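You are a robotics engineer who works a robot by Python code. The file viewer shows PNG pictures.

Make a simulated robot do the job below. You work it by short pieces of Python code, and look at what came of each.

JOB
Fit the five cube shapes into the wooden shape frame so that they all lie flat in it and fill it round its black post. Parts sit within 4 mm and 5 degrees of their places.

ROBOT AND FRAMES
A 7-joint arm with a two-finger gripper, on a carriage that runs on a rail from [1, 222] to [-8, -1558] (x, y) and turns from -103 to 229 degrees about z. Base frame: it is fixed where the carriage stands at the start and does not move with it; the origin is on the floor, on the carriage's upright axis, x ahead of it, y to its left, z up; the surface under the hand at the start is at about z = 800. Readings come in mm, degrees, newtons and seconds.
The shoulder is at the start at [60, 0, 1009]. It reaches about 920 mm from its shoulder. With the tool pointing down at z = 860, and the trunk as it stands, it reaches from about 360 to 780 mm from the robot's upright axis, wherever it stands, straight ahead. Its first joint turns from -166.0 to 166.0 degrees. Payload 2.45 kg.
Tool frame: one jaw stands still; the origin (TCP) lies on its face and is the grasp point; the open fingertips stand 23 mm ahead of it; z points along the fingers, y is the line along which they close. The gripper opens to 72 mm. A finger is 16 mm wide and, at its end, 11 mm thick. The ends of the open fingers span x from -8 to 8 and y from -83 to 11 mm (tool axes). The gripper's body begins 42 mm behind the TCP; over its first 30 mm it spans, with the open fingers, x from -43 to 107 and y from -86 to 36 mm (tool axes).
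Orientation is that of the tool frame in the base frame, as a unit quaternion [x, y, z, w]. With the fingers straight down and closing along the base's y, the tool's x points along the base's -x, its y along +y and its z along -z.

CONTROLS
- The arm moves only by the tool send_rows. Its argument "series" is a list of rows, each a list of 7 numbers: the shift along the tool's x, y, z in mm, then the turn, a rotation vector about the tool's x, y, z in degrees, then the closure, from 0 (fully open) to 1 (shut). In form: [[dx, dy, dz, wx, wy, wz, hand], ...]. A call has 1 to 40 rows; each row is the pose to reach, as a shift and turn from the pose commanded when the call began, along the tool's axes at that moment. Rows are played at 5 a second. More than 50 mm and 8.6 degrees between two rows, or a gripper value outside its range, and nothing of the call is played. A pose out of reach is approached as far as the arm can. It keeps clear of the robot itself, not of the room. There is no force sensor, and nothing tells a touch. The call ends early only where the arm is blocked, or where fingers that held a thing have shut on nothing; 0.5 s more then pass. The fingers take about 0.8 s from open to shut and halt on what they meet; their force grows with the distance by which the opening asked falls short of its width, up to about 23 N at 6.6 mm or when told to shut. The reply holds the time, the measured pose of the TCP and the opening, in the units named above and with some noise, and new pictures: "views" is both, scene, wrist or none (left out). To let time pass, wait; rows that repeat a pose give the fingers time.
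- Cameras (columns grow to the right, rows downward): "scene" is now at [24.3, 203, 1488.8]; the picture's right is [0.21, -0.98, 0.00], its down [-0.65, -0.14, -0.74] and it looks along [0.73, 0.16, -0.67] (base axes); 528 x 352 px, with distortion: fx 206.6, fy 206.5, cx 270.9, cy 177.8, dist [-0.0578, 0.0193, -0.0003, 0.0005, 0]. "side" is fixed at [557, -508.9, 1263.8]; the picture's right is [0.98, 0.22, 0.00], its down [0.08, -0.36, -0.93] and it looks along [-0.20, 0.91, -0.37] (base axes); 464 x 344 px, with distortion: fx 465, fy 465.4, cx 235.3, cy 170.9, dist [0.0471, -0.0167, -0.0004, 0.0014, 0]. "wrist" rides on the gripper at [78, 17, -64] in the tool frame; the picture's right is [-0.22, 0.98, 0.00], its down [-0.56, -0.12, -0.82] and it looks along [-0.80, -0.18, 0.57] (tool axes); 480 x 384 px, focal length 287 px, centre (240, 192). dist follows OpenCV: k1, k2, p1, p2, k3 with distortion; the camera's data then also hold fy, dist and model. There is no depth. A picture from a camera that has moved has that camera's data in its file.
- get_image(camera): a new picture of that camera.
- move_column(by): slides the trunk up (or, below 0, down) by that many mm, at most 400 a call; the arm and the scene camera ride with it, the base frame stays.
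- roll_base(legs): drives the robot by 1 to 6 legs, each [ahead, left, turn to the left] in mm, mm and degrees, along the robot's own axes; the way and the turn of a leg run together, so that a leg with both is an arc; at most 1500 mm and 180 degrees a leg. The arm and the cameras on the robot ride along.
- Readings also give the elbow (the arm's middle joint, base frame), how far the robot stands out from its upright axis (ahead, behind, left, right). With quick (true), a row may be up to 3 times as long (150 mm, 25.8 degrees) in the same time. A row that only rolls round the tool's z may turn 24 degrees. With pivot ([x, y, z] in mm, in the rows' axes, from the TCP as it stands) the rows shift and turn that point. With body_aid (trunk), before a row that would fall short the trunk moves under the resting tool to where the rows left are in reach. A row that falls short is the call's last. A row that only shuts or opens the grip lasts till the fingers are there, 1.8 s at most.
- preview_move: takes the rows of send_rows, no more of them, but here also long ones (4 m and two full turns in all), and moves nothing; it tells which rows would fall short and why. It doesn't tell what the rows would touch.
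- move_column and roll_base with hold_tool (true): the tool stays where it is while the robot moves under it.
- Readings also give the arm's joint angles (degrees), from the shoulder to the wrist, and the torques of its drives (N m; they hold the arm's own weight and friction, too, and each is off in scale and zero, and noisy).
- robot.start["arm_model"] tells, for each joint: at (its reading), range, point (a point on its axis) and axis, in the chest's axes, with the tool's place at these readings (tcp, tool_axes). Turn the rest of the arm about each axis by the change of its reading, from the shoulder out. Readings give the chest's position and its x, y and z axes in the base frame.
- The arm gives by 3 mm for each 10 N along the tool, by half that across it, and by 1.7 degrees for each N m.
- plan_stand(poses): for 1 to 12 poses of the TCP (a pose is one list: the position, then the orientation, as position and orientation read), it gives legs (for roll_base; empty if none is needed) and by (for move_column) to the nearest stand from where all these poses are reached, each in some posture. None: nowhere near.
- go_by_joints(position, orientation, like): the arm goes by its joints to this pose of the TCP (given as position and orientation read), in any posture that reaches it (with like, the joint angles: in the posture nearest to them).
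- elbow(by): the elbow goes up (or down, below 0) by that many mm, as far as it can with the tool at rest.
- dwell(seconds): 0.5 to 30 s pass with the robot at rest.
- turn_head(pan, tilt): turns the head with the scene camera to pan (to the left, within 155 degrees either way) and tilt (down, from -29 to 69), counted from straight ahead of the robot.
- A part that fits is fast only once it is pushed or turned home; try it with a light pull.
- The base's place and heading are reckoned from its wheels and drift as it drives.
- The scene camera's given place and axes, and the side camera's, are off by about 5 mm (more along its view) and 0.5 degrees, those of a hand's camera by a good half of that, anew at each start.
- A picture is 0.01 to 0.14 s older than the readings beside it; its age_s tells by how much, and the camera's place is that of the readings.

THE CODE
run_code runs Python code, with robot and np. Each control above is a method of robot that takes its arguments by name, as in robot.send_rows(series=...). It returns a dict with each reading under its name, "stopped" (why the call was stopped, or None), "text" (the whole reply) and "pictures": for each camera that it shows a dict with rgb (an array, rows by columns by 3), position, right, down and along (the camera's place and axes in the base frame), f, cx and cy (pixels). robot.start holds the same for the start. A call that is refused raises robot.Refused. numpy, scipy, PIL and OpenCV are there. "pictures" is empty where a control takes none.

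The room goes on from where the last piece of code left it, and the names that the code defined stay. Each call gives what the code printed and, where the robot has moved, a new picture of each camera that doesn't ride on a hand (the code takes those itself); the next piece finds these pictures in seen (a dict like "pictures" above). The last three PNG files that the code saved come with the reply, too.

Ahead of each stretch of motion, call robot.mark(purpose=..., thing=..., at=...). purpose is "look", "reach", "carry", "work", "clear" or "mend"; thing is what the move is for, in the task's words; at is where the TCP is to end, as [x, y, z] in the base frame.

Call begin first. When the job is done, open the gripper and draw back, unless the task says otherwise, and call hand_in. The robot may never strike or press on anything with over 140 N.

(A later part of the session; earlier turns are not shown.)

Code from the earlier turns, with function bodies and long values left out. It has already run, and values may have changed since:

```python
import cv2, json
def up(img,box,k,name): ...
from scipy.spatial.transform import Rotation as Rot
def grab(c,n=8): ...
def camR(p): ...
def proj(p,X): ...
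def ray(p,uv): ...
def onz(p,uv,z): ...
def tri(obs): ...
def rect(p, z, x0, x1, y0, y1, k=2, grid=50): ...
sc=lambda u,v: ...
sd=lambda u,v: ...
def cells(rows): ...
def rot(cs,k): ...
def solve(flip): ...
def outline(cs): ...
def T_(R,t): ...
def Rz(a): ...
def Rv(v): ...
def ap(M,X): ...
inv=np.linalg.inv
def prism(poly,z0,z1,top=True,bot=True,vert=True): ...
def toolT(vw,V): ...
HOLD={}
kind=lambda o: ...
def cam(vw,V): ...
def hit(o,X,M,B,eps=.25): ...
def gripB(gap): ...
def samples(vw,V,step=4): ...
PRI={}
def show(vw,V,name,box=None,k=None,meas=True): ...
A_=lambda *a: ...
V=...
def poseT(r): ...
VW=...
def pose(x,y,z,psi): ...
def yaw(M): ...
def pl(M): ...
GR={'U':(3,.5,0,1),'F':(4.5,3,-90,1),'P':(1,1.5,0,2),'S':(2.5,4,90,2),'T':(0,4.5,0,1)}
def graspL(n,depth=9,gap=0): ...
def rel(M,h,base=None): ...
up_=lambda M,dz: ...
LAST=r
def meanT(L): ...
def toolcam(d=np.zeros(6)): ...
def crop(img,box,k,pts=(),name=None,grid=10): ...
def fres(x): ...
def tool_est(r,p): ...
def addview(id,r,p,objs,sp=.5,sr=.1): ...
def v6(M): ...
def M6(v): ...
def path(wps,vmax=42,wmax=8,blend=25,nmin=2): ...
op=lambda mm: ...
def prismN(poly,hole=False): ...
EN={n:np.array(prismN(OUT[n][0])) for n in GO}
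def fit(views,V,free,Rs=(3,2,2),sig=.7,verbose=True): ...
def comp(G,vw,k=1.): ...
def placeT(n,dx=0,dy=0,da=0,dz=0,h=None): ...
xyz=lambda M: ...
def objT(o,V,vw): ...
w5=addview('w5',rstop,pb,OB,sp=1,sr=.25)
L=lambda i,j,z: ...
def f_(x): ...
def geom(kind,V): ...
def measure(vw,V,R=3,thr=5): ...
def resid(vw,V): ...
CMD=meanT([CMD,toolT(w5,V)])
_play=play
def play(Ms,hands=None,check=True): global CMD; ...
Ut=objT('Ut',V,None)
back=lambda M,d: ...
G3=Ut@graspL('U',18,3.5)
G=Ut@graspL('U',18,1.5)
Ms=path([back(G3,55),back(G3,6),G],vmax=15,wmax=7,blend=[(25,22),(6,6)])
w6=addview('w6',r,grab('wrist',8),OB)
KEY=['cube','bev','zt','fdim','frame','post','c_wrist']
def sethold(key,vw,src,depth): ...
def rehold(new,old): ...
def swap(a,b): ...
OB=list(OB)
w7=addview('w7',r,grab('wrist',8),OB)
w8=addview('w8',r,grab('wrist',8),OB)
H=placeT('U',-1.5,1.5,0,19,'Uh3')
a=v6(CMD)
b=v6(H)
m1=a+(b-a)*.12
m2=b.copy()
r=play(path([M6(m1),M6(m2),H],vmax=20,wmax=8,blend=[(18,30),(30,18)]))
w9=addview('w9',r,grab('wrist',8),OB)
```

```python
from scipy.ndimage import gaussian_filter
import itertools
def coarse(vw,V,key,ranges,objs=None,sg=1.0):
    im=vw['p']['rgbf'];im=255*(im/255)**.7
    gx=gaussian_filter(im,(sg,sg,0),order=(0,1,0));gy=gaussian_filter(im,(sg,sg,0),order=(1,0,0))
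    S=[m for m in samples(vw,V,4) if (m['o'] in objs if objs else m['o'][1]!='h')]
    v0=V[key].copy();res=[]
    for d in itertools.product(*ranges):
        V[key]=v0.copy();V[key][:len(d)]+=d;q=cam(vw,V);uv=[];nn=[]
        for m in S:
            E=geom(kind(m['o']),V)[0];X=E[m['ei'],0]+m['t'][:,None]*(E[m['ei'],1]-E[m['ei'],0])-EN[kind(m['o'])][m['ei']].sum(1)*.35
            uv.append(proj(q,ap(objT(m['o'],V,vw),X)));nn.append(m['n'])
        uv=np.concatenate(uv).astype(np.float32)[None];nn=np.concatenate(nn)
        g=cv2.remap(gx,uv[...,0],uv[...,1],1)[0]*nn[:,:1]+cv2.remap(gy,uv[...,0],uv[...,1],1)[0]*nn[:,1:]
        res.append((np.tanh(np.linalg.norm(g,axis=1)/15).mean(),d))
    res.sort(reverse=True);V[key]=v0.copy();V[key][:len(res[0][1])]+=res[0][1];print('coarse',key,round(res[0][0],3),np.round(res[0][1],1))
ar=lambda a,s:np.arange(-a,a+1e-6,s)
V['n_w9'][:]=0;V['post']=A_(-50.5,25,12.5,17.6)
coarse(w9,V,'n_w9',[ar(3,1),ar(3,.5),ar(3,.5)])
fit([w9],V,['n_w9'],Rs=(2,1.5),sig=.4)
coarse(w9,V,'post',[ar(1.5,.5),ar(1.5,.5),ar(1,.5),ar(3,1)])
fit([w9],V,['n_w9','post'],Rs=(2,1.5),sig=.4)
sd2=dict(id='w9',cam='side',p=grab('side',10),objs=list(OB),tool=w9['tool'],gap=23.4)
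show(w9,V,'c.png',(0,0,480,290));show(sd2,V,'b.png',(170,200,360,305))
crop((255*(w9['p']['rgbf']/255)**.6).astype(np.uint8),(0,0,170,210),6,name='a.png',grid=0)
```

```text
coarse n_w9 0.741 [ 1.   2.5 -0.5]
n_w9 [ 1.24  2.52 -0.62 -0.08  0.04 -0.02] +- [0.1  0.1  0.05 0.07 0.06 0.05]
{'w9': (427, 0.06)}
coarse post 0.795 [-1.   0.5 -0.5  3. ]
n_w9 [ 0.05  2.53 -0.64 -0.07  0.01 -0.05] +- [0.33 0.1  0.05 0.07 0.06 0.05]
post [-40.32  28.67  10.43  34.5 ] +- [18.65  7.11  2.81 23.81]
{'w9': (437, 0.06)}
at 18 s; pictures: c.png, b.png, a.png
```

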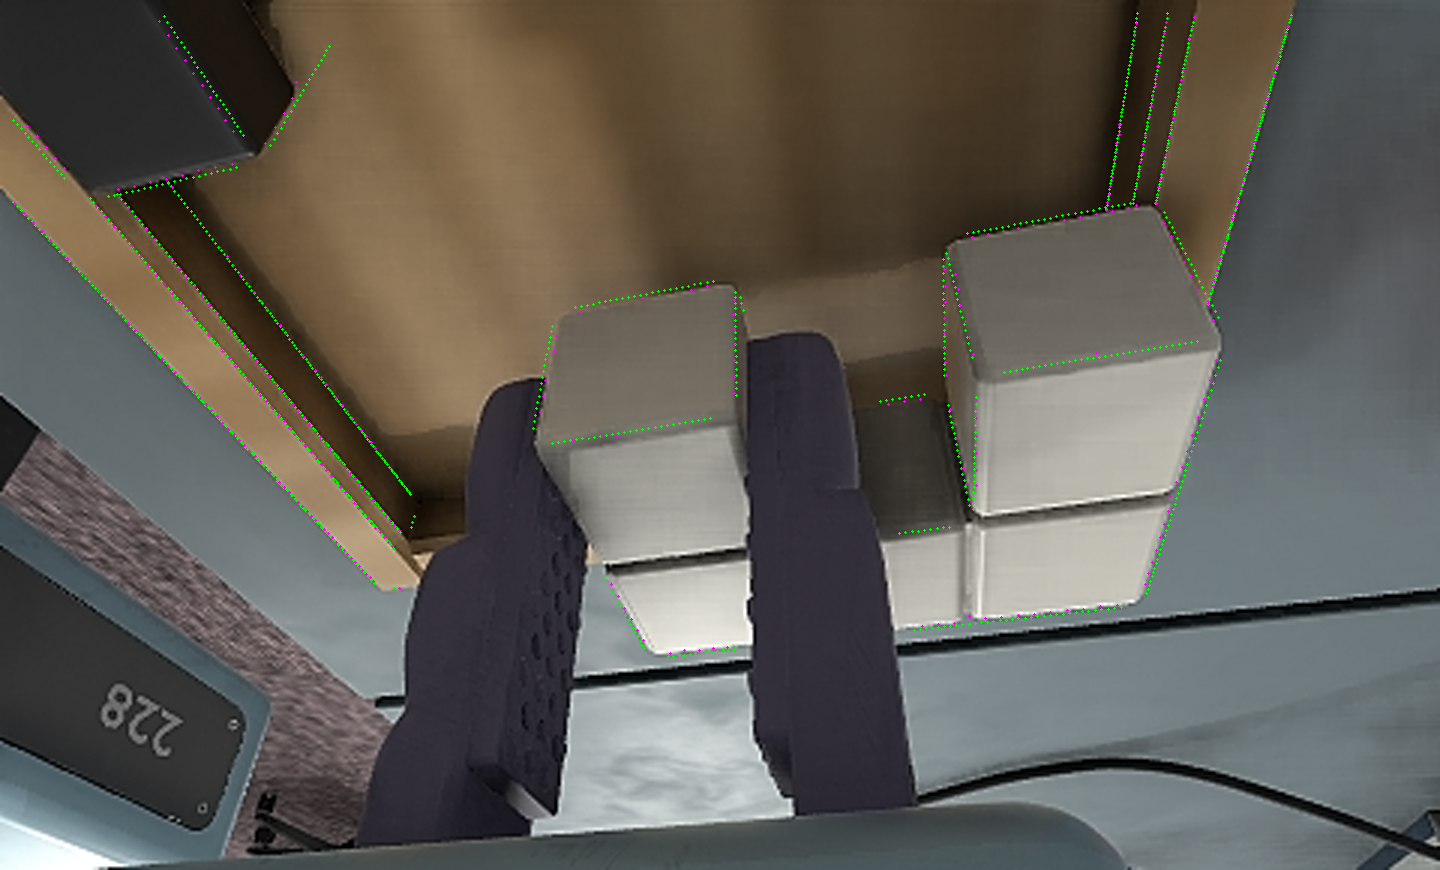

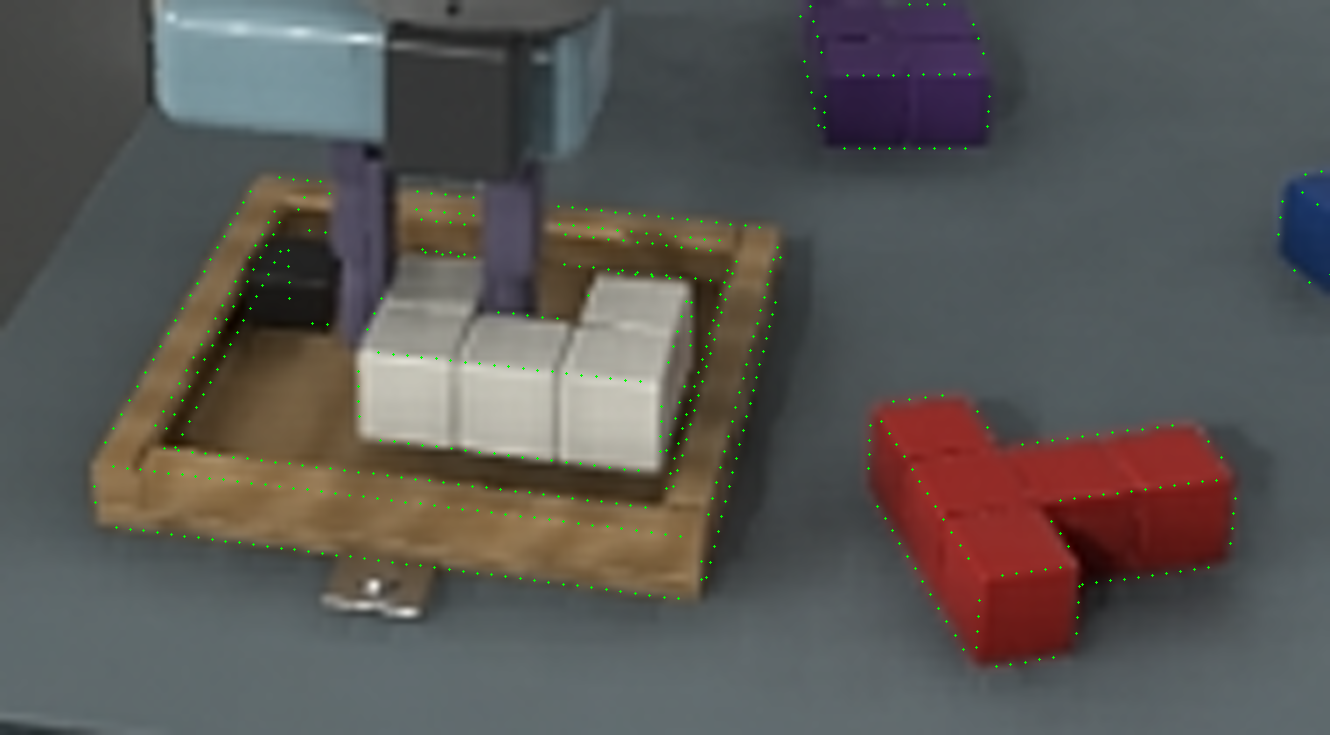

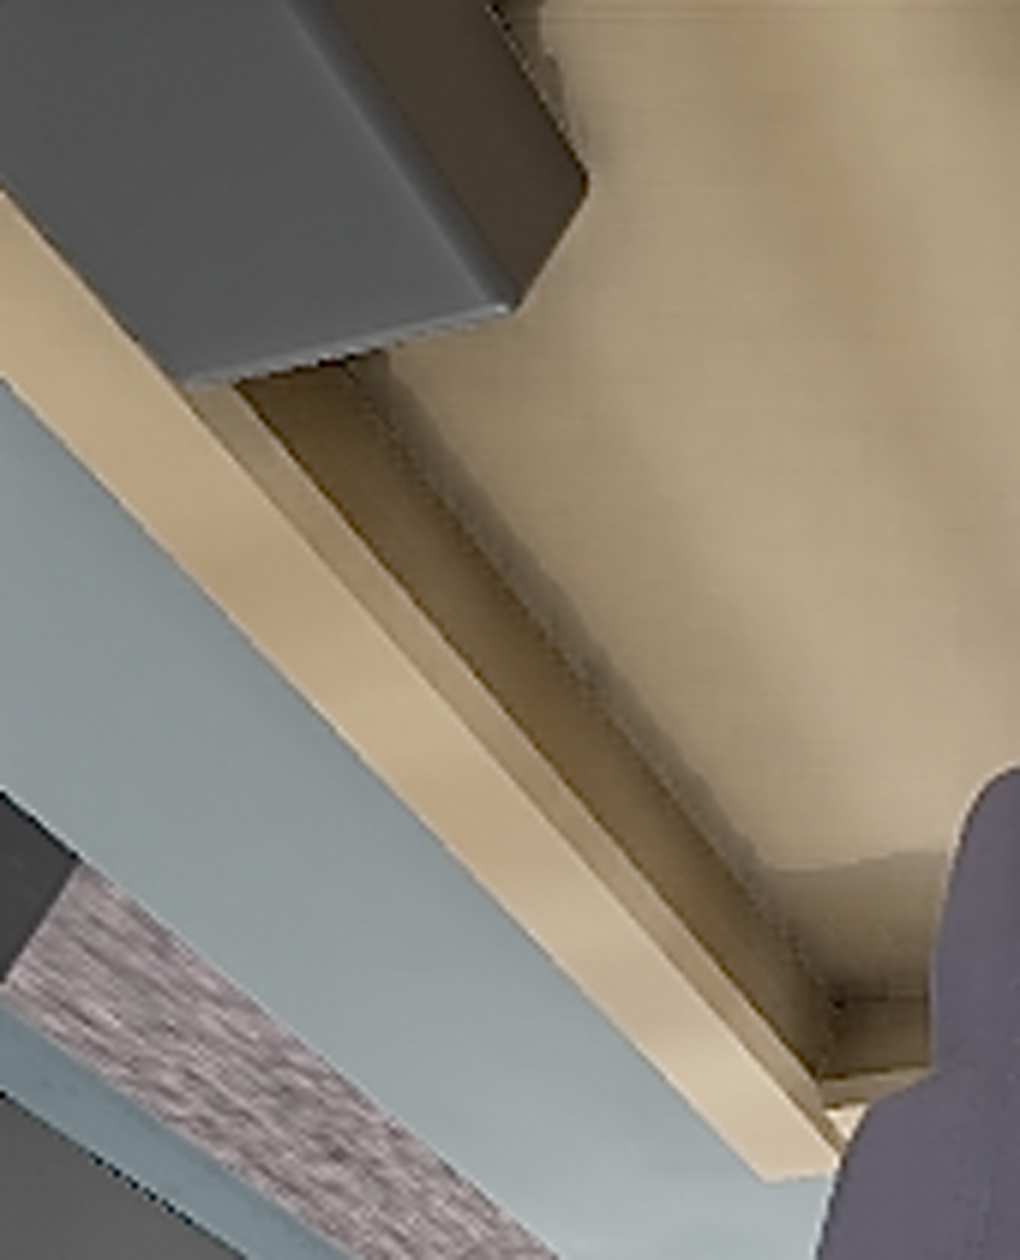

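```python
def gripB(gap):
    return np.array([([-9,-1,-45],[9,12.5,24]),([-9,-gap-11.5,-45],[9,-gap+1,24]),([-10,0,-45],[10,14,0]),([-10,-gap-14,-45],[10,-gap,0]),([-22,-90,-72],[22,30,-40]),([-50,-50,-300],[50,50,-80]),([-45,-22,-100],[0,22,-50])],float)
V['post']=A_(-50.5,25,12.4,20);PRI['post']=(A_(-50,25,12.3,20),[1,.3,.4,3])
V['toff']=np.zeros(3);PRI['toff']=(0,[1.,1.5,1.])
def toolT(vw,V):
    d=V.get('n_'+vw['id'],np.zeros(6))
    return vw['tool']@T_(Rv(d[3:]),d[:3]+V['toff'])
def fit(views,V,free,Rs=(3,2,2),sig=.4,verbose=True):
    for R in Rs:
        for vw in views:
            if R and not(vw.get('done') and 'm' in vw): measure(vw,V,R)
        idx={};n=0
        for k in free: idx[k]=n;n+=len(V[k])
        for it in range(3):
            A=np.eye(n)*1e-3;b=np.zeros(n)
            for vw in views:
                r=resid(vw,V);w=1/(1+(r/(.5 if R<3 else R/3))**2)/sig**2;J=np.zeros((len(r),n))
                if vw['cam']!='wrist': w*=.3
                os_={m['o'] for m in vw['m']}
                for k in free:
                    if k in os_ or k in('cube','bev','zt','fdim','post','frame','toff','c_'+vw['cam'],'n_'+vw['id']):
                        for i in range(len(V[k])):
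                            x=V[k][i];V[k][i]+=.01;J[:,idx[k]+i]=(resid(vw,V)-r)/.01;V[k][i]=x
                A+=J.T@(J*w[:,None]);b-=J.T@(w*r)
            for k in free:
                if k in PRI:
                    mu,sg=PRI[k];sl=np.arange(idx[k],idx[k]+len(V[k]));sg=np.array(sg,float);Hh=np.diag(1/sg**2) if sg.ndim==1 else inv(sg)
                    A[np.ix_(sl,sl)]+=Hh;b[sl]-=Hh@(V[k]-mu)
            dx=np.linalg.solve(A,b)
            for k in free: V[k]+=dx[idx[k]:idx[k]+len(V[k])]
    sd_=np.sqrt(np.diag(inv(A)))
    if verbose:
        for k in free:
            if verbose is True or k in verbose: print(k,V[k].round(2),'+-',sd_[idx[k]:idx[k]+len(V[k])].round(2))
        print({vw['id']+vw['cam'][0]:(len(resid(vw,V)),round(float(np.median(np.abs(resid(vw,V)))),2)) for vw in views[-6:]})
V['n_w9'][0]=1.
fit([w9],V,['n_w9','post'],Rs=(3,2,1.5))
VW.append(sd2)
for v in (w7,w8): v['objs']=[('Uh4' if o[:2]=='Uh' else o) for o in v['objs']]
KEY+=['toff']
fit(VW,V,list(V),Rs=(2,1.5),verbose=KEY+['Uh4']+[k for k in V if k[:2]=='n_'])
def where(vw,h):
    n=h[0];V2=dict(V);V2[n+'f']=np.zeros(3);D=inv(objT(n+'f',V2,None))@objT(h,V,vw)
    o=np.r_[D[:3,3],np.degrees(Rot.from_matrix(D[:3,:3]).as_rotvec())];print(n,'off its place: xyz, rx ry rz',o.round(2),' tool-cmd',(v6(toolT(vw,V))-v6(vw['cmd'])).round(2));return o
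where(w9,'Uh4')
show(w9,V,'c.png',(0,0,480,290))
```

```text
n_w9 [ 0.03  2.52 -0.64 -0.08  0.01 -0.05] +- [0.24 0.1  0.05 0.07 0.06 0.05]
post [-50.1   25.01  12.01  21.92] +- [0.14 0.22 0.1  0.24]
{'w9w': (438, 0.06)}
cube [24.87  0.36 24.67] +- [0.04 0.02 0.07]
zt [800.01] +- [0.78]
frame [401.09 205.31  -0.22] +- [0.33 0.35 0.08]
fdim [63.06 75.    6.02 17.57] +- [0.1  0.11 0.15 0.13]
post [-50.11  24.87  12.05  21.66] +- [0.16 0.21 0.11 0.27]
c_wrist [-5.2  -1.36  2.93 -0.06 -0.18 -0.13] +- [0.26 0.5  0.47 0.05 0.07 0.06]
n_w0 [ 0.28  0.93 -0.23 -0.05 -0.    0.01] +- [0.49 0.61 0.45 0.08 0.08 0.08]
n_w1 [ 0.3   0.52  0.04 -0.07 -0.01 -0.  ] +- [0.39 0.4  0.42 0.06 0.07 0.06]
n_w2 [ 0.32 -0.32  0.18 -0.06 -0.04 -0.01] +- [0.28 0.3  0.23 0.08 0.08 0.07]
bev [0.91 2.03] +- [0.06 0.01]
n_w3 [ 0.13 -0.12  0.32 -0.03  0.03 -0.01] +- [0.28 0.29 0.23 0.07 0.07 0.07]
n_w4 [-0.06  0.31  0.23 -0.02 -0.01  0.  ] +- [0.3  0.38 0.42 0.1  0.1  0.1 ]
n_w5 [ 0.73 -0.22 -0.27 -0.05 -0.04 -0.03] +- [0.28 0.25 0.22 0.06 0.06 0.05]
n_w6 [-0.38  0.1  -0.08  0.15  0.02  0.02] +- [0.26 0.22 0.21 0.06 0.07 0.05]
n_w7 [ 0.09 -0.09 -0.04  0.14  0.04  0.05] +- [0.26 0.22 0.23 0.07 0.07 0.06]
n_w8 [-0.36 -0.24 -0.16  0.03 -0.03  0.  ] +- [0.26 0.22 0.21 0.06 0.07 0.05]
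Uh4 [-0.63 -0.96 -0.72 -0.33 -0.16 -0.16] +- [0.25 0.35 0.62 0.11 0.09 0.1 ]
n_w9 [-0.04 -0.03 -0.5  -0.04 -0.01 -0.06] +- [0.45 0.46 0.22 0.07 0.07 0.06]
toff [ 1.29  1.51 -1.27] +- [0.44 0.43 0.75]
{'sd1s': (418, 0.14), 'w6w': (512, 0.1), 'w7w': (552, 0.1), 'w8w': (532, 0.1), 'w9w': (434, 0.06), 'w9s': (390, 0.17)}
U off its place: xyz, rx ry rz [ 0.76  0.98 18.42  0.15  0.01  0.29]  tool-cmd [ 0.93  0.71  0.71  0.33  0.   -0.13]
at 18 s; pictures: c.png
```

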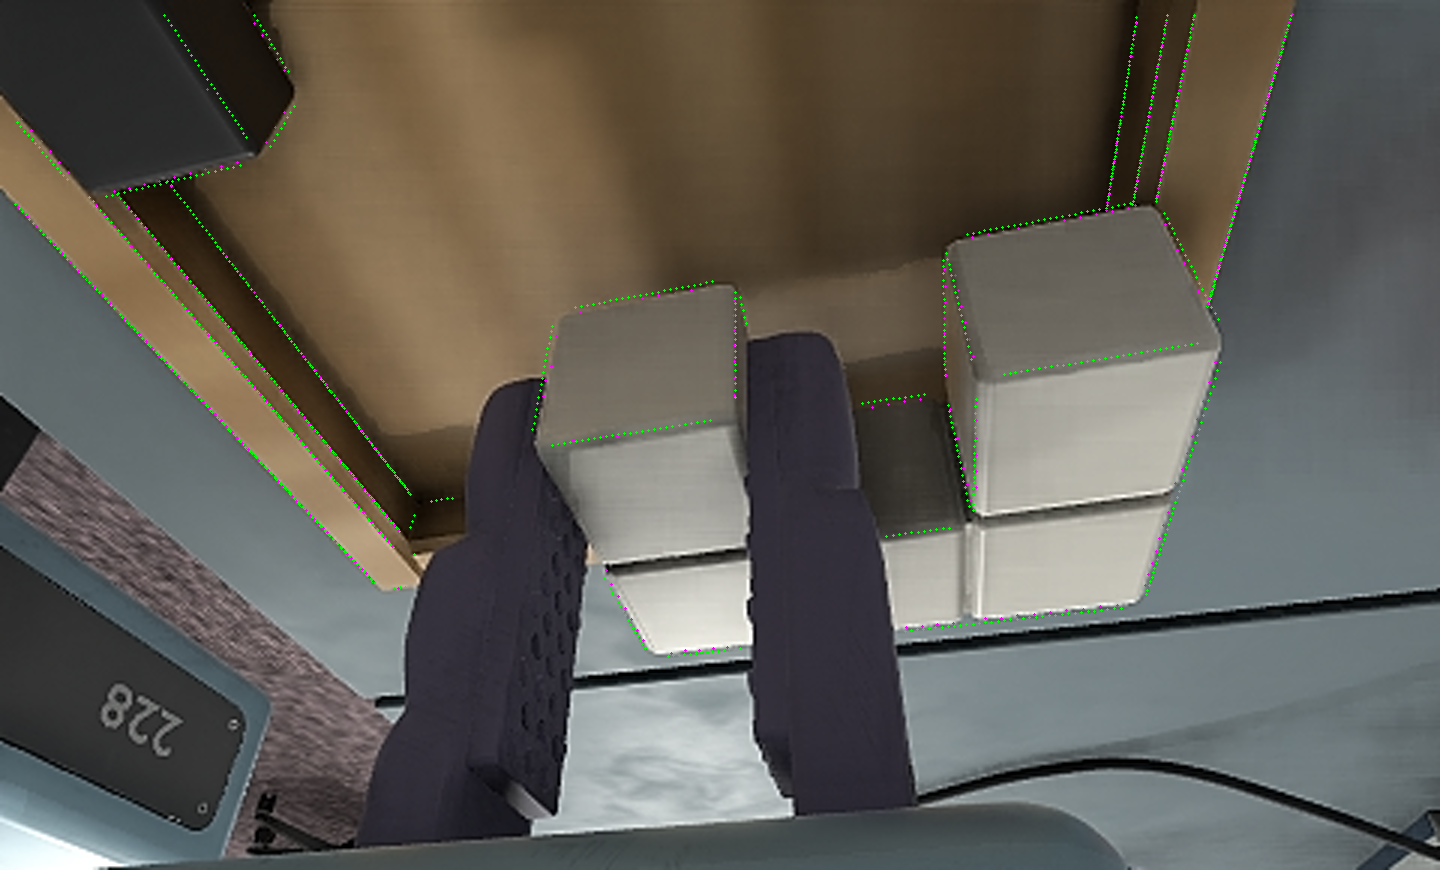

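```python
def aim(vw,h,dx,dy,dz,da=0,kr=1.):
    e=v6(toolT(vw,V))-v6(vw['cmd']);e[3:]*=kr
    return M6(v6(placeT(h[0],dx,dy,da,dz,h))-e)
r=play(path([aim(w9,'Uh4',0,.2,12),aim(w9,'Uh4',.1,0,6),aim(w9,'Uh4',1.0,-1.0,.2)],vmax=6,blend=3))
NV=[9]
def look(h=None,rng=1.5,side=False):
    NV[0]+=1;vw=addview('w%d'%NV[0],LAST,grab('wrist',8),OB);k='n_'+vw['id']
    coarse(vw,V,k,[ar(rng,.5)]*3)
    fit([vw],V,[k]+([h] if h else []),Rs=(3,2,1.5))
    if side: VW.append(dict(id=vw['id'],cam='side',p=grab('side',10),objs=list(OB),tool=vw['tool'],gap=vw['gap']))
    return vw
rehold('Uh5','Uh4');swap('Uh4','Uh5')
w=look('Uh5');where(w,'Uh5')
show(w,V,'c.png',(0,0,480,290))
```

```text
t 19.4 stopped None gap 23.4 cmd [413.8  179.46 835.99 -90.4    0.33   0.29] err [-1.2  -1.36 -0.49  0.07  0.24 -0.05]
 q [-16.2, 33.6, -4.4, 134.3, 10.0, 14.6, 85.9] tq [-1.02, -25.39, -0.35, -3.23, 0.16, 0.3, -0.05] elbow [306.0, 166.7, 1328.0] chest [-0.1, 98.5, 1008.4]
coarse n_w10 0.775 [0.  0.5 0.5]
n_w10 [ 0.12  0.44  0.18 -0.19 -0.02 -0.14] +- [0.05 0.06 0.03 0.05 0.03 0.02]
Uh5 [-0.65 -0.95 -0.77 -0.39 -0.07 -0.19] +- [0.03 0.07 0.05 0.16 0.13 0.11]
{'w10w': (566, 0.07)}
U off its place: xyz, rx ry rz [ 0.87 -0.72  0.31  0.08 -0.03 -0.16]  tool-cmd [ 0.79  0.94  0.88  0.2   0.14 -0.26]
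at 19 s; pictures: scene, side, c.png
```

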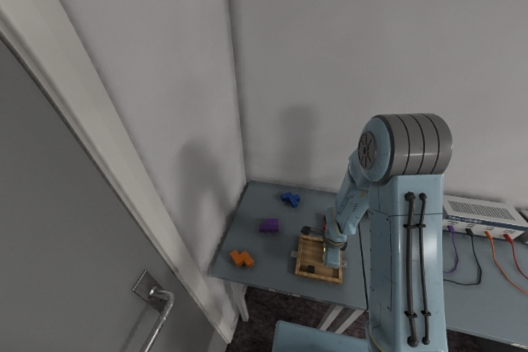

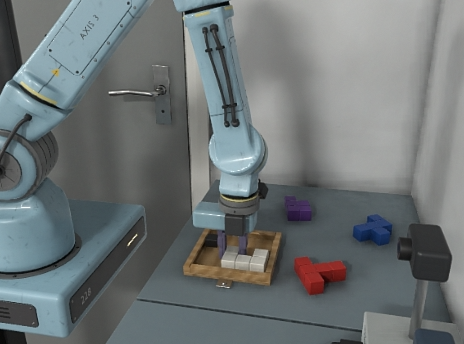

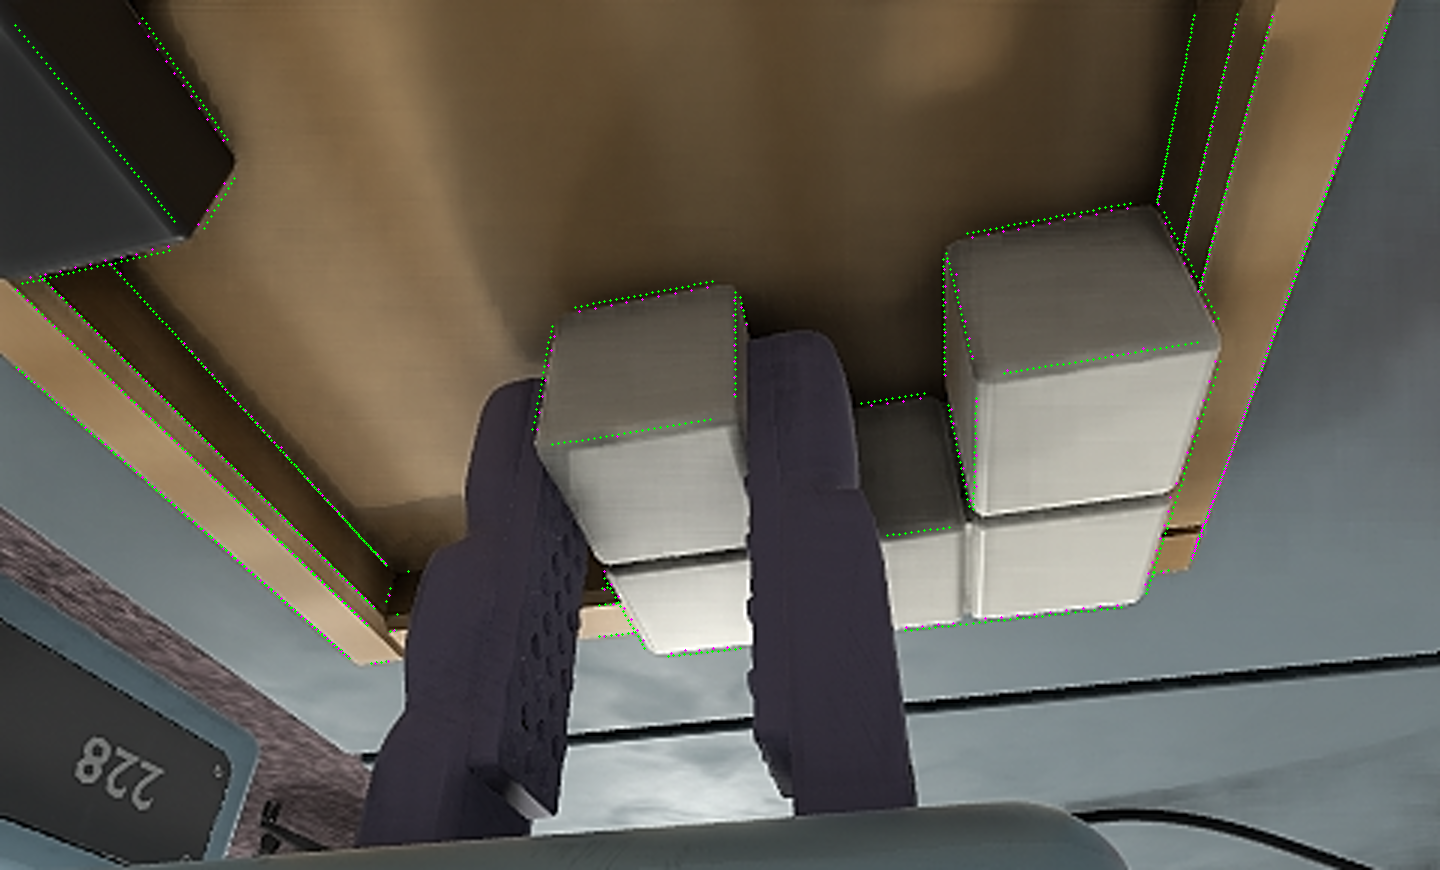

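```python
ty=lambda M,d:M@T_(np.eye(3),[0,d,0])
cmdfor=lambda M:M@T_(np.eye(3),-V['toff'])
robot.mark(purpose='clear',thing='white U cube shape',at=xyz(ty(CMD,1.5)))
r=play([CMD],op(37))
o=where(w,'Uh5');V['Uf']=A_(o[0],o[1],o[5]);swap('Uh5','Uf')
w=look('Uf')
G=cmdfor(objT('F0',V,None)@graspL('F',12,3))
robot.mark(purpose='reach',thing='blue F cube shape',at=xyz(G))
r=play(path([up_(ty(CMD,1.8),2),up_(ty(CMD,2.5),65),up_(G,65),up_(G,30)],blend=[(1,2),(30,40),(50,25)]))
w=look('F0',2.5)
show(w,V,'c.png',(0,0,480,290))
```

```text
t 20.0 stopped None gap 37.4 cmd [413.8  179.46 835.99 -90.4    0.33   0.29] err [-1.3  -1.26 -0.49  0.07  0.16 -0.13]
 q [-16.3, 33.6, -4.5, 134.3, 10.0, 14.5, 86.0] tq [0.09, -25.18, -0.26, -3.49, 0.26, 0.19, -0.09] elbow [306.0, 166.7, 1328.0] chest [-0.1, 98.5, 1008.4]
U off its place: xyz, rx ry rz [ 0.87 -0.72  0.31  0.08 -0.03 -0.16]  tool-cmd [ 0.79  0.94  0.88  0.2   0.14 -0.26]
coarse n_w11 0.752 [0.  0.5 0.5]
n_w11 [ 0.11  0.36  0.3  -0.11  0.05 -0.18] +- [0.04 0.04 0.02 0.04 0.03 0.02]
Uf [ 0.27 -0.66  0.15] +- [0.04 0.07 0.08]
{'w11w': (543, 0.09)}
t 22.8 stopped None gap 37.4 cmd [667.69 376.09 864.4  -56.46   0.     0.  ] err [-0.59 -1.09 -0.2  -0.    0.    0.  ]
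 q [-25.3, 59.7, -1.9, 61.6, -17.1, 69.0, 60.9] tq [-0.46, -42.55, -0.21, -8.4, 0.27, 0.03, -0.06] elbow [394.8, 254.1, 1182.2] chest [0.5, 97.9, 1011.0]
coarse n_w12 0.753 [-1.  -1.   0.5]
n_w12 [-0.21  0.23 -0.27 -0.08 -0.08 -0.05] +- [0.36 0.38 0.15 0.06 0.08 0.08]
F0 [653.1  338.63  33.39] +- [0.29 0.36 0.11]
{'w12w': (144, 0.24)}
at 23 s; pictures: scene, side, c.png
```

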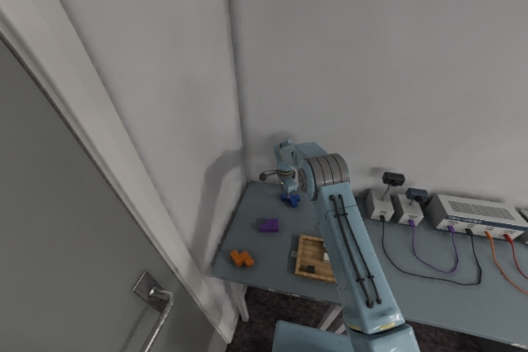

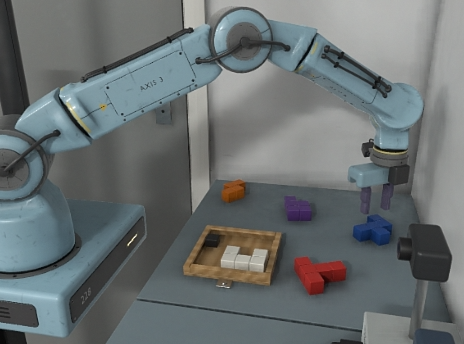

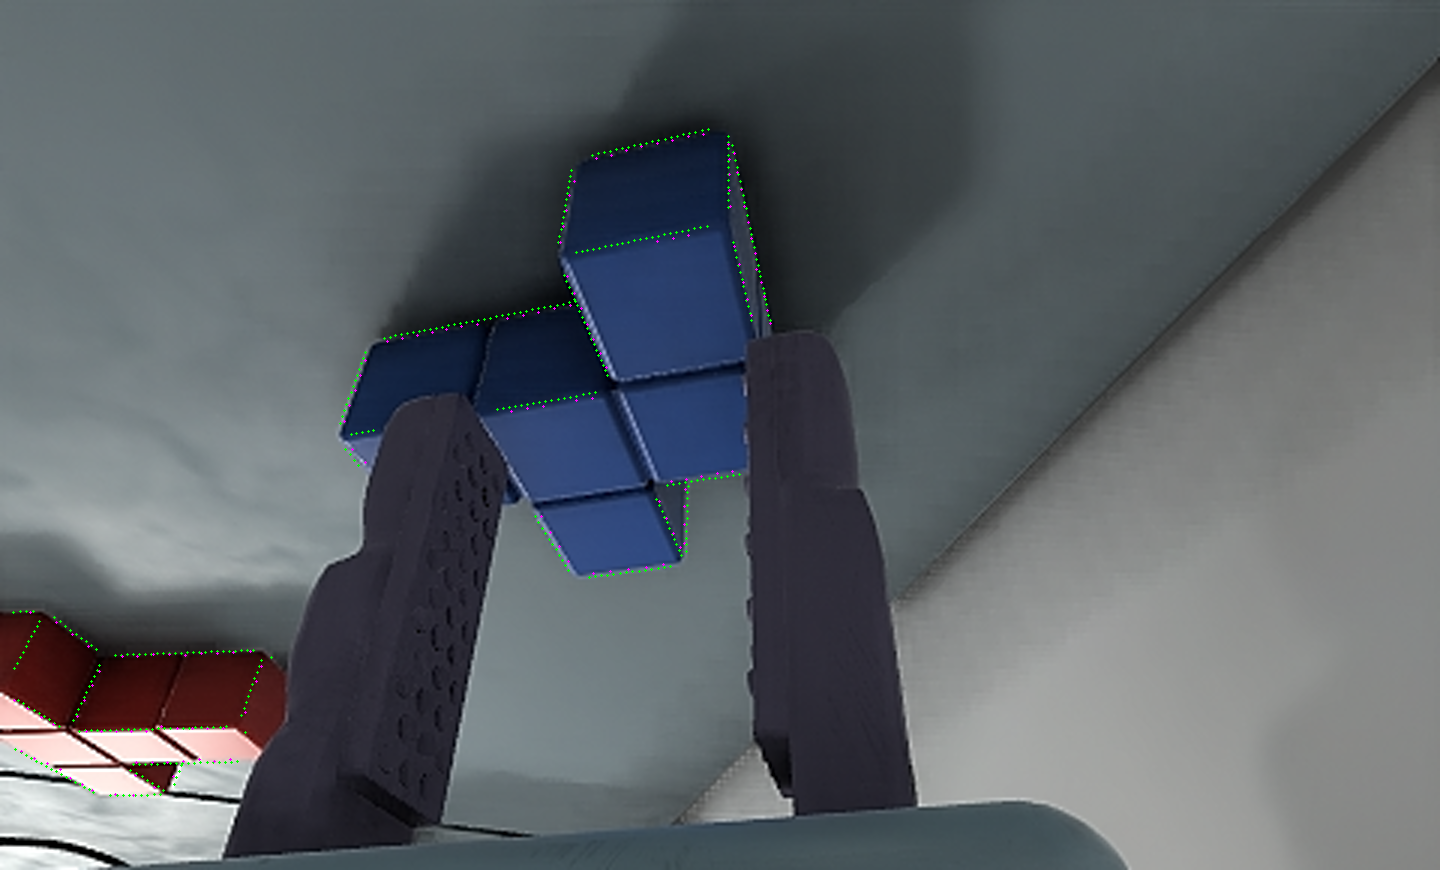

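```python
def pick(n,w,depth):
    O=objT(n+'0',V,None);G3=comp(O@graspL(n,depth,2.5),w);G=comp(O@graspL(n,depth,.3),w)
    play(path([up_(G3,depth+3),up_(G3,5),G],vmax=14,blend=6))
    w1=look(None);print('grasp in tool',(inv(toolT(w1,V))@O@graspL(n,depth))[:3,3].round(2))
    return w1
def shut(n,w1,depth,key=None):
    key=key or n+'h';play([CMD],1.);sethold(key,w1,n+'0',depth);swap(n+'0',key)
    NV[0]+=1;w2=addview('w%d'%NV[0],LAST,grab('wrist',8),OB);w2['tool']=w1['tool'];V['n_'+w2['id']]=V['n_'+w1['id']].copy()
    coarse(w2,V,key,[ar(2,.5),ar(2,.5)],objs=[key]);fit([w2],V,[key],Rs=(3,2,1.5));return w2
w1=pick('F',w,12.3)
w=shut('F',w1,12.3)
r=play(path([up_(CMD,12)],vmax=20))
rehold('Fh2','Fh');swap('Fh','Fh2');w=look('Fh2')
show(w,V,'c.png',(0,0,480,290))
```

```text
t 24.1 stopped None gap 37.4 cmd [666.92 375.71 834.06 -56.68   0.01   0.07] err [-0.62 -0.01 -0.56  0.21  0.09 -0.13]
 q [-25.3, 62.0, -1.8, 62.4, -15.8, 65.2, 62.2] tq [-0.36, -41.77, -0.24, -8.6, 0.23, 0.07, -0.06] elbow [401.4, 256.0, 1166.6] chest [0.4, 97.8, 1011.0]
coarse n_w13 0.736 [1.  0.5 0.5]
n_w13 [ 0.53  0.9   0.39  0.   -0.08  0.15] +- [0.11 0.07 0.14 0.05 0.08 0.04]
{'w13w': (82, 0.16)}
grasp in tool [-0.69 -1.17 -1.34]
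t 24.9 stopped None gap 23.1 cmd [666.92 375.71 834.06 -56.68   0.01   0.07] err [-0.52 -0.01 -0.76  0.11  0.09 -0.13]
 q [-25.3, 62.0, -1.8, 62.4, -15.8, 65.1, 62.2] tq [-0.55, -42.01, -0.26, -8.54, 0.18, 0.14, -0.08] elbow [401.4, 256.0, 1166.6] chest [0.6, 97.8, 1011.0]
before [-1.25 -0.6   1.34  0.09  0.08 -0.06]
coarse Fh 0.639 [1. 0.]
Fh [-0.7  -0.64  1.37  0.23  0.41  0.12] +- [0.12 0.18 0.15 0.23 0.15 0.09]
{'w14w': (86, 0.2)}
t 26.0 stopped None gap 23.1 cmd [666.92 375.71 846.06 -56.68   0.01   0.07] err [-1.12 -1.81  0.34  0.31  0.09 -0.13]
 q [-25.4, 60.9, -1.9, 62.4, -16.1, 66.5, 61.7] tq [-0.57, -42.68, -0.44, -9.06, 0.14, 0.24, -0.09] elbow [395.9, 257.2, 1173.0] chest [0.5, 97.8, 1011.0]
coarse n_w15 0.874 [1.5 0.  1. ]
n_w15 [ 0.57  0.16  1.04 -0.12  0.06  0.08] +- [0.39 0.37 0.34 0.08 0.09 0.08]
Fh2 [-0.59 -0.36  1.59  0.45  0.4   0.28] +- [0.12 0.18 0.15 0.23 0.15 0.09]
{'w15w': (113, 0.18)}
at 26 s; pictures: scene, side, c.png
```

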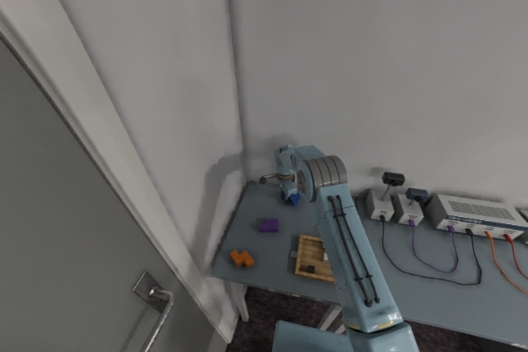

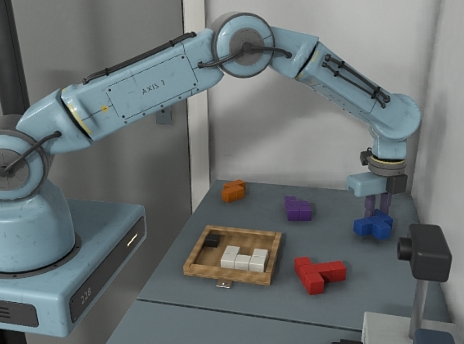

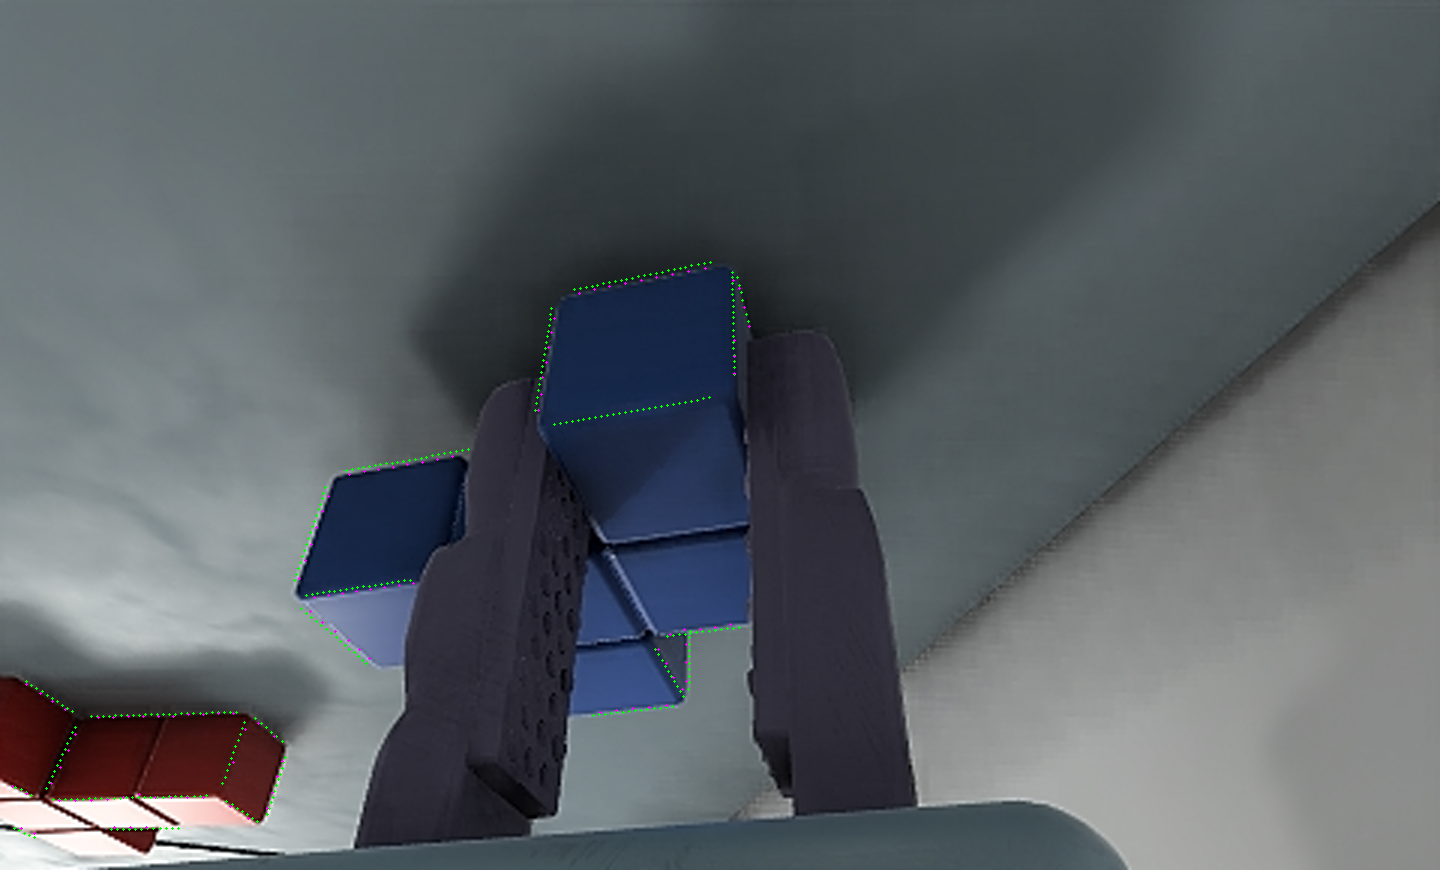

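```python
robot.mark(purpose='carry',thing='blue F cube shape',at=xyz(placeT('F',h='Fh2')))
H=aim(w9,'Fh2',.2,.3,30,kr=.5)
r=play(path([up_(CMD,45),up_(H,25),H],vmax=30,blend=[(25,40),(40,16)]))
rehold('Fh3','Fh2');swap('Fh2','Fh3');w=look('Fh3',2,side=True)
def refit(last=6,extra=()):
    for v in VW: v['done']=True
    for v in VW[-last:]: v['done']=False
    used={o for v in VW for o in v['objs']}|{'n_'+v['id'] for v in VW}|set(KEY)|{'c_scene','c_side'}
    fit(VW,V,[k for k in V if k in used],Rs=(2,1.5),verbose=KEY+list(extra))
    for v in VW: v['done']=False
refit(9,['Uf','Fh3','Fh2','Fh'])
where(w,'Fh3')
show(w,V,'c.png',(0,0,480,290));show(VW[-1],V,'b.png',(170,200,360,305))
```

```text
t 29.1 stopped None gap 23.1 cmd [462.75 230.   869.12 -90.67  -0.45  -0.33] err [ 1.15  0.1  -0.82  0.1   0.21 -0.07]
 q [-24.9, 33.1, -8.5, 122.5, 3.2, 28.6, 91.6] tq [-1.0, -27.56, -0.73, -5.84, 0.17, 0.25, -0.08] elbow [293.6, 199.8, 1331.4] chest [0.6, 97.9, 1010.8]
coarse n_w16 0.824 [ 0.  -1.  -0.5]
n_w16 [-0.18 -1.07 -0.34 -0.16 -0.02  0.01] +- [0.04 0.03 0.07 0.02 0.05 0.02]
Fh3 [-0.73 -0.68  1.46  0.08  0.58 -0.2 ] +- [0.11 0.17 0.14 0.22 0.14 0.08]
{'w16w': (434, 0.13)}
cube [24.88  0.36 24.68] +- [0.03 0.02 0.06]
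zt [799.83] +- [0.73]
frame [400.96 205.27  -0.28] +- [0.23 0.22 0.06]
fdim [63.01 74.9   6.27 17.87] +- [0.07 0.08 0.1  0.1 ]
post [-49.92  25.05  11.91  22.19] +- [0.08 0.07 0.05 0.13]
c_wrist [-5.26 -1.36  2.89 -0.07 -0.14 -0.04] +- [0.24 0.49 0.46 0.04 0.05 0.04]
bev [0.91 2.02] +- [0.05 0.01]
toff [ 1.34  1.27 -1.05] +- [0.33 0.31 0.74]
Uf [ 0.19 -0.56  0.1 ] +- [0.06 0.08 0.08]
Fh [-0.65 -0.69  1.31  0.19  0.19  0.19] +- [0.28 0.36 0.63 0.23 0.15 0.11]
Fh2 [-0.53 -0.39  1.54  0.43  0.31  0.26] +- [0.28 0.36 0.63 0.23 0.15 0.11]
Fh3 [-0.68 -0.76  1.38  0.01  0.48 -0.22] +- [0.27 0.34 0.62 0.21 0.14 0.1 ]
{'w12w': (143, 0.24), 'w13w': (83, 0.18), 'w14w': (84, 0.2), 'w15w': (115, 0.17), 'w16w': (431, 0.1), 'w16s': (349, 0.22)}
F off its place: xyz, rx ry rz [ 0.47  1.09 29.76 -0.19  0.08 -0.43]  tool-cmd [ 1.17  1.69  0.88  0.18  0.25 -0.07]
at 29 s; pictures: scene, side, c.png, b.png
```

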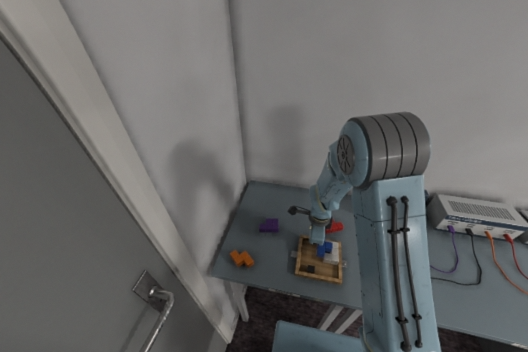

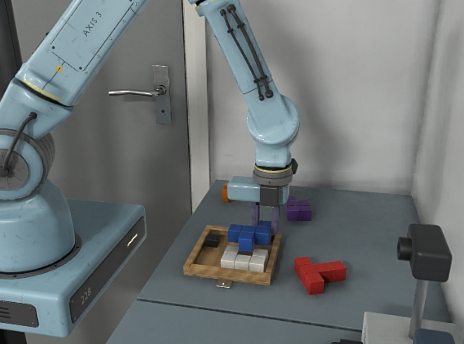

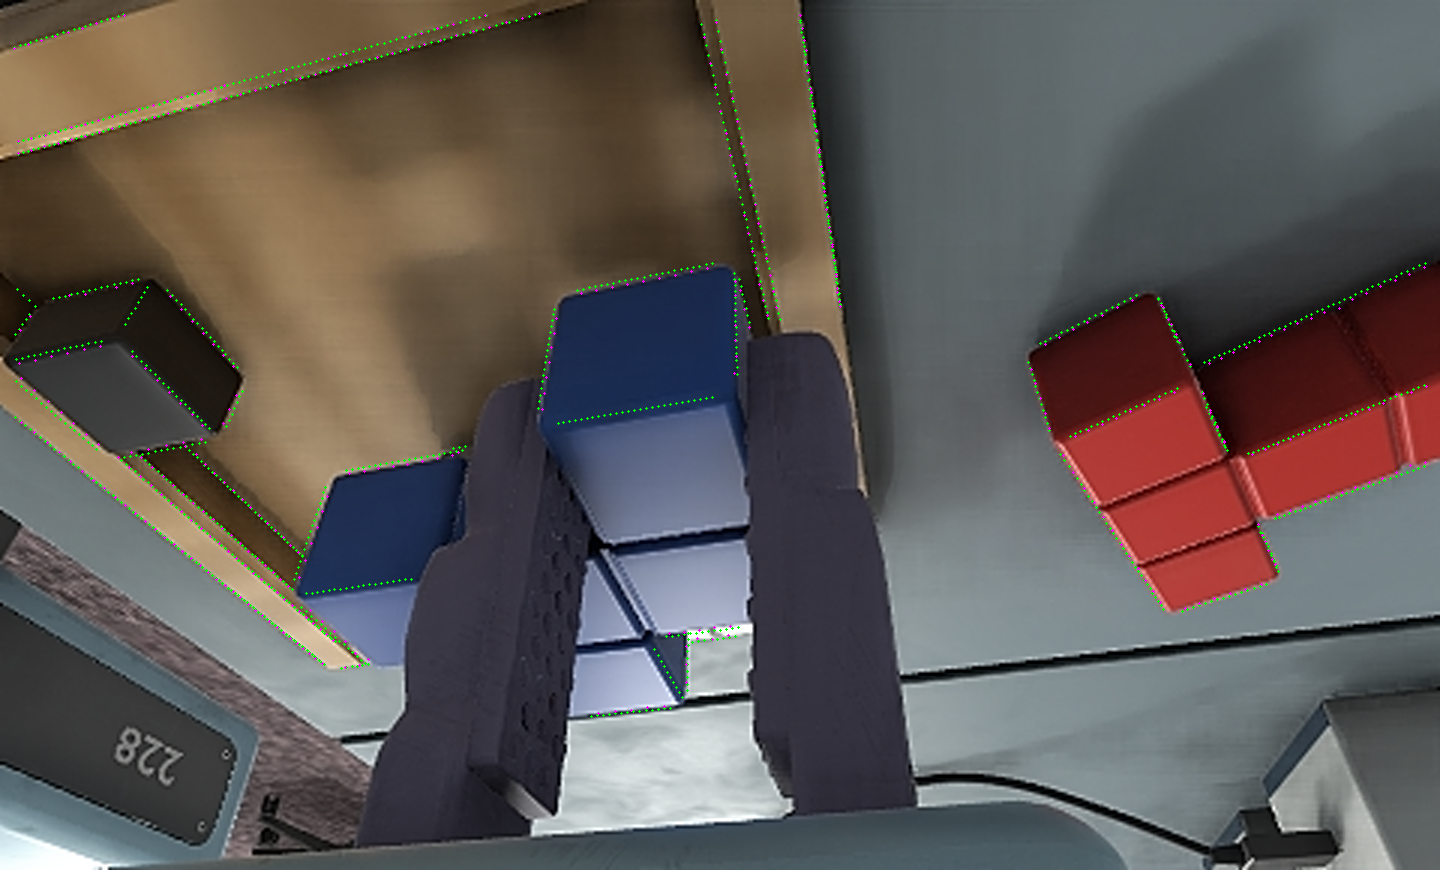

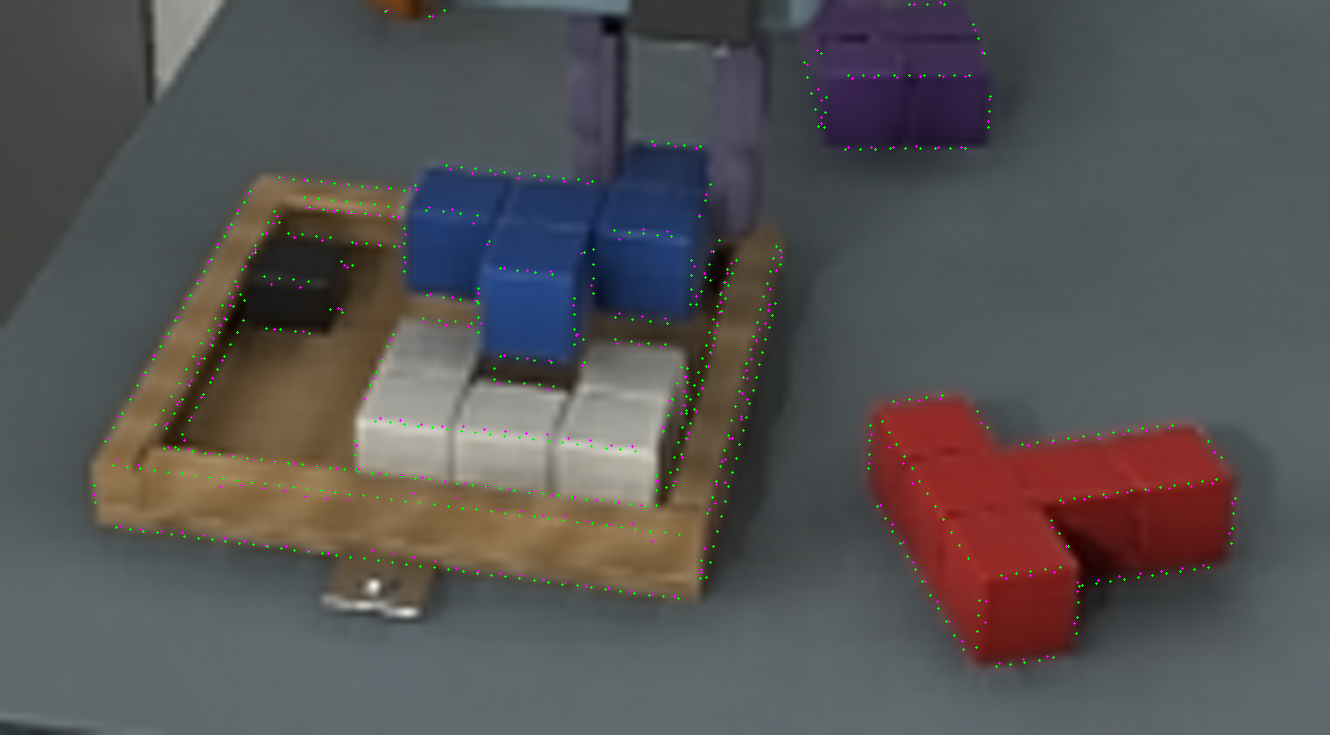

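```python
V['Fh3']=(V['Fh']+V['Fh2']+2*V['Fh3'])/4
r=play(path([aim(w,'Fh3',.2,.6,27),aim(w,'Fh3',.2,.6,20.5)],vmax=5,blend=2))
rehold('Fh4','Fh3');swap('Fh3','Fh4');w=look('Fh4');where(w,'Fh4')
show(w,V,'c.png',(0,0,480,290));crop(grab('side',6)['rgb'],(170,200,360,305),7,name='b.png',grid=0)
```

```text
t 30.4 stopped None gap 23.1 cmd [462.36 229.49 859.83 -90.46  -0.41  -0.29] err [-0.96 -0.59 -0.23 -0.03  0.16 -0.11]
 q [-24.5, 34.3, -8.1, 123.0, 4.1, 26.8, 91.6] tq [-1.0, -27.6, -0.82, -5.39, 0.14, 0.22, -0.08] elbow [299.2, 202.7, 1324.9] chest [0.6, 97.8, 1010.8]
coarse n_w17 0.862 [-0.5 -0.5  0.5]
n_w17 [-0.72 -0.57  0.57 -0.    0.   -0.01] +- [0.03 0.03 0.06 0.02 0.04 0.02]
Fh4 [-0.6  -0.5   1.52  0.05  0.39  0.09] +- [0.12 0.18 0.14 0.24 0.14 0.09]
{'w17w': (473, 0.12)}
F off its place: xyz, rx ry rz [-0.88  0.63 20.01 -0.12  0.   -0.06]  tool-cmd [ 0.1   1.49  0.28  0.03  0.24 -0.09]
at 30 s; pictures: scene, side, c.png, b.png
```

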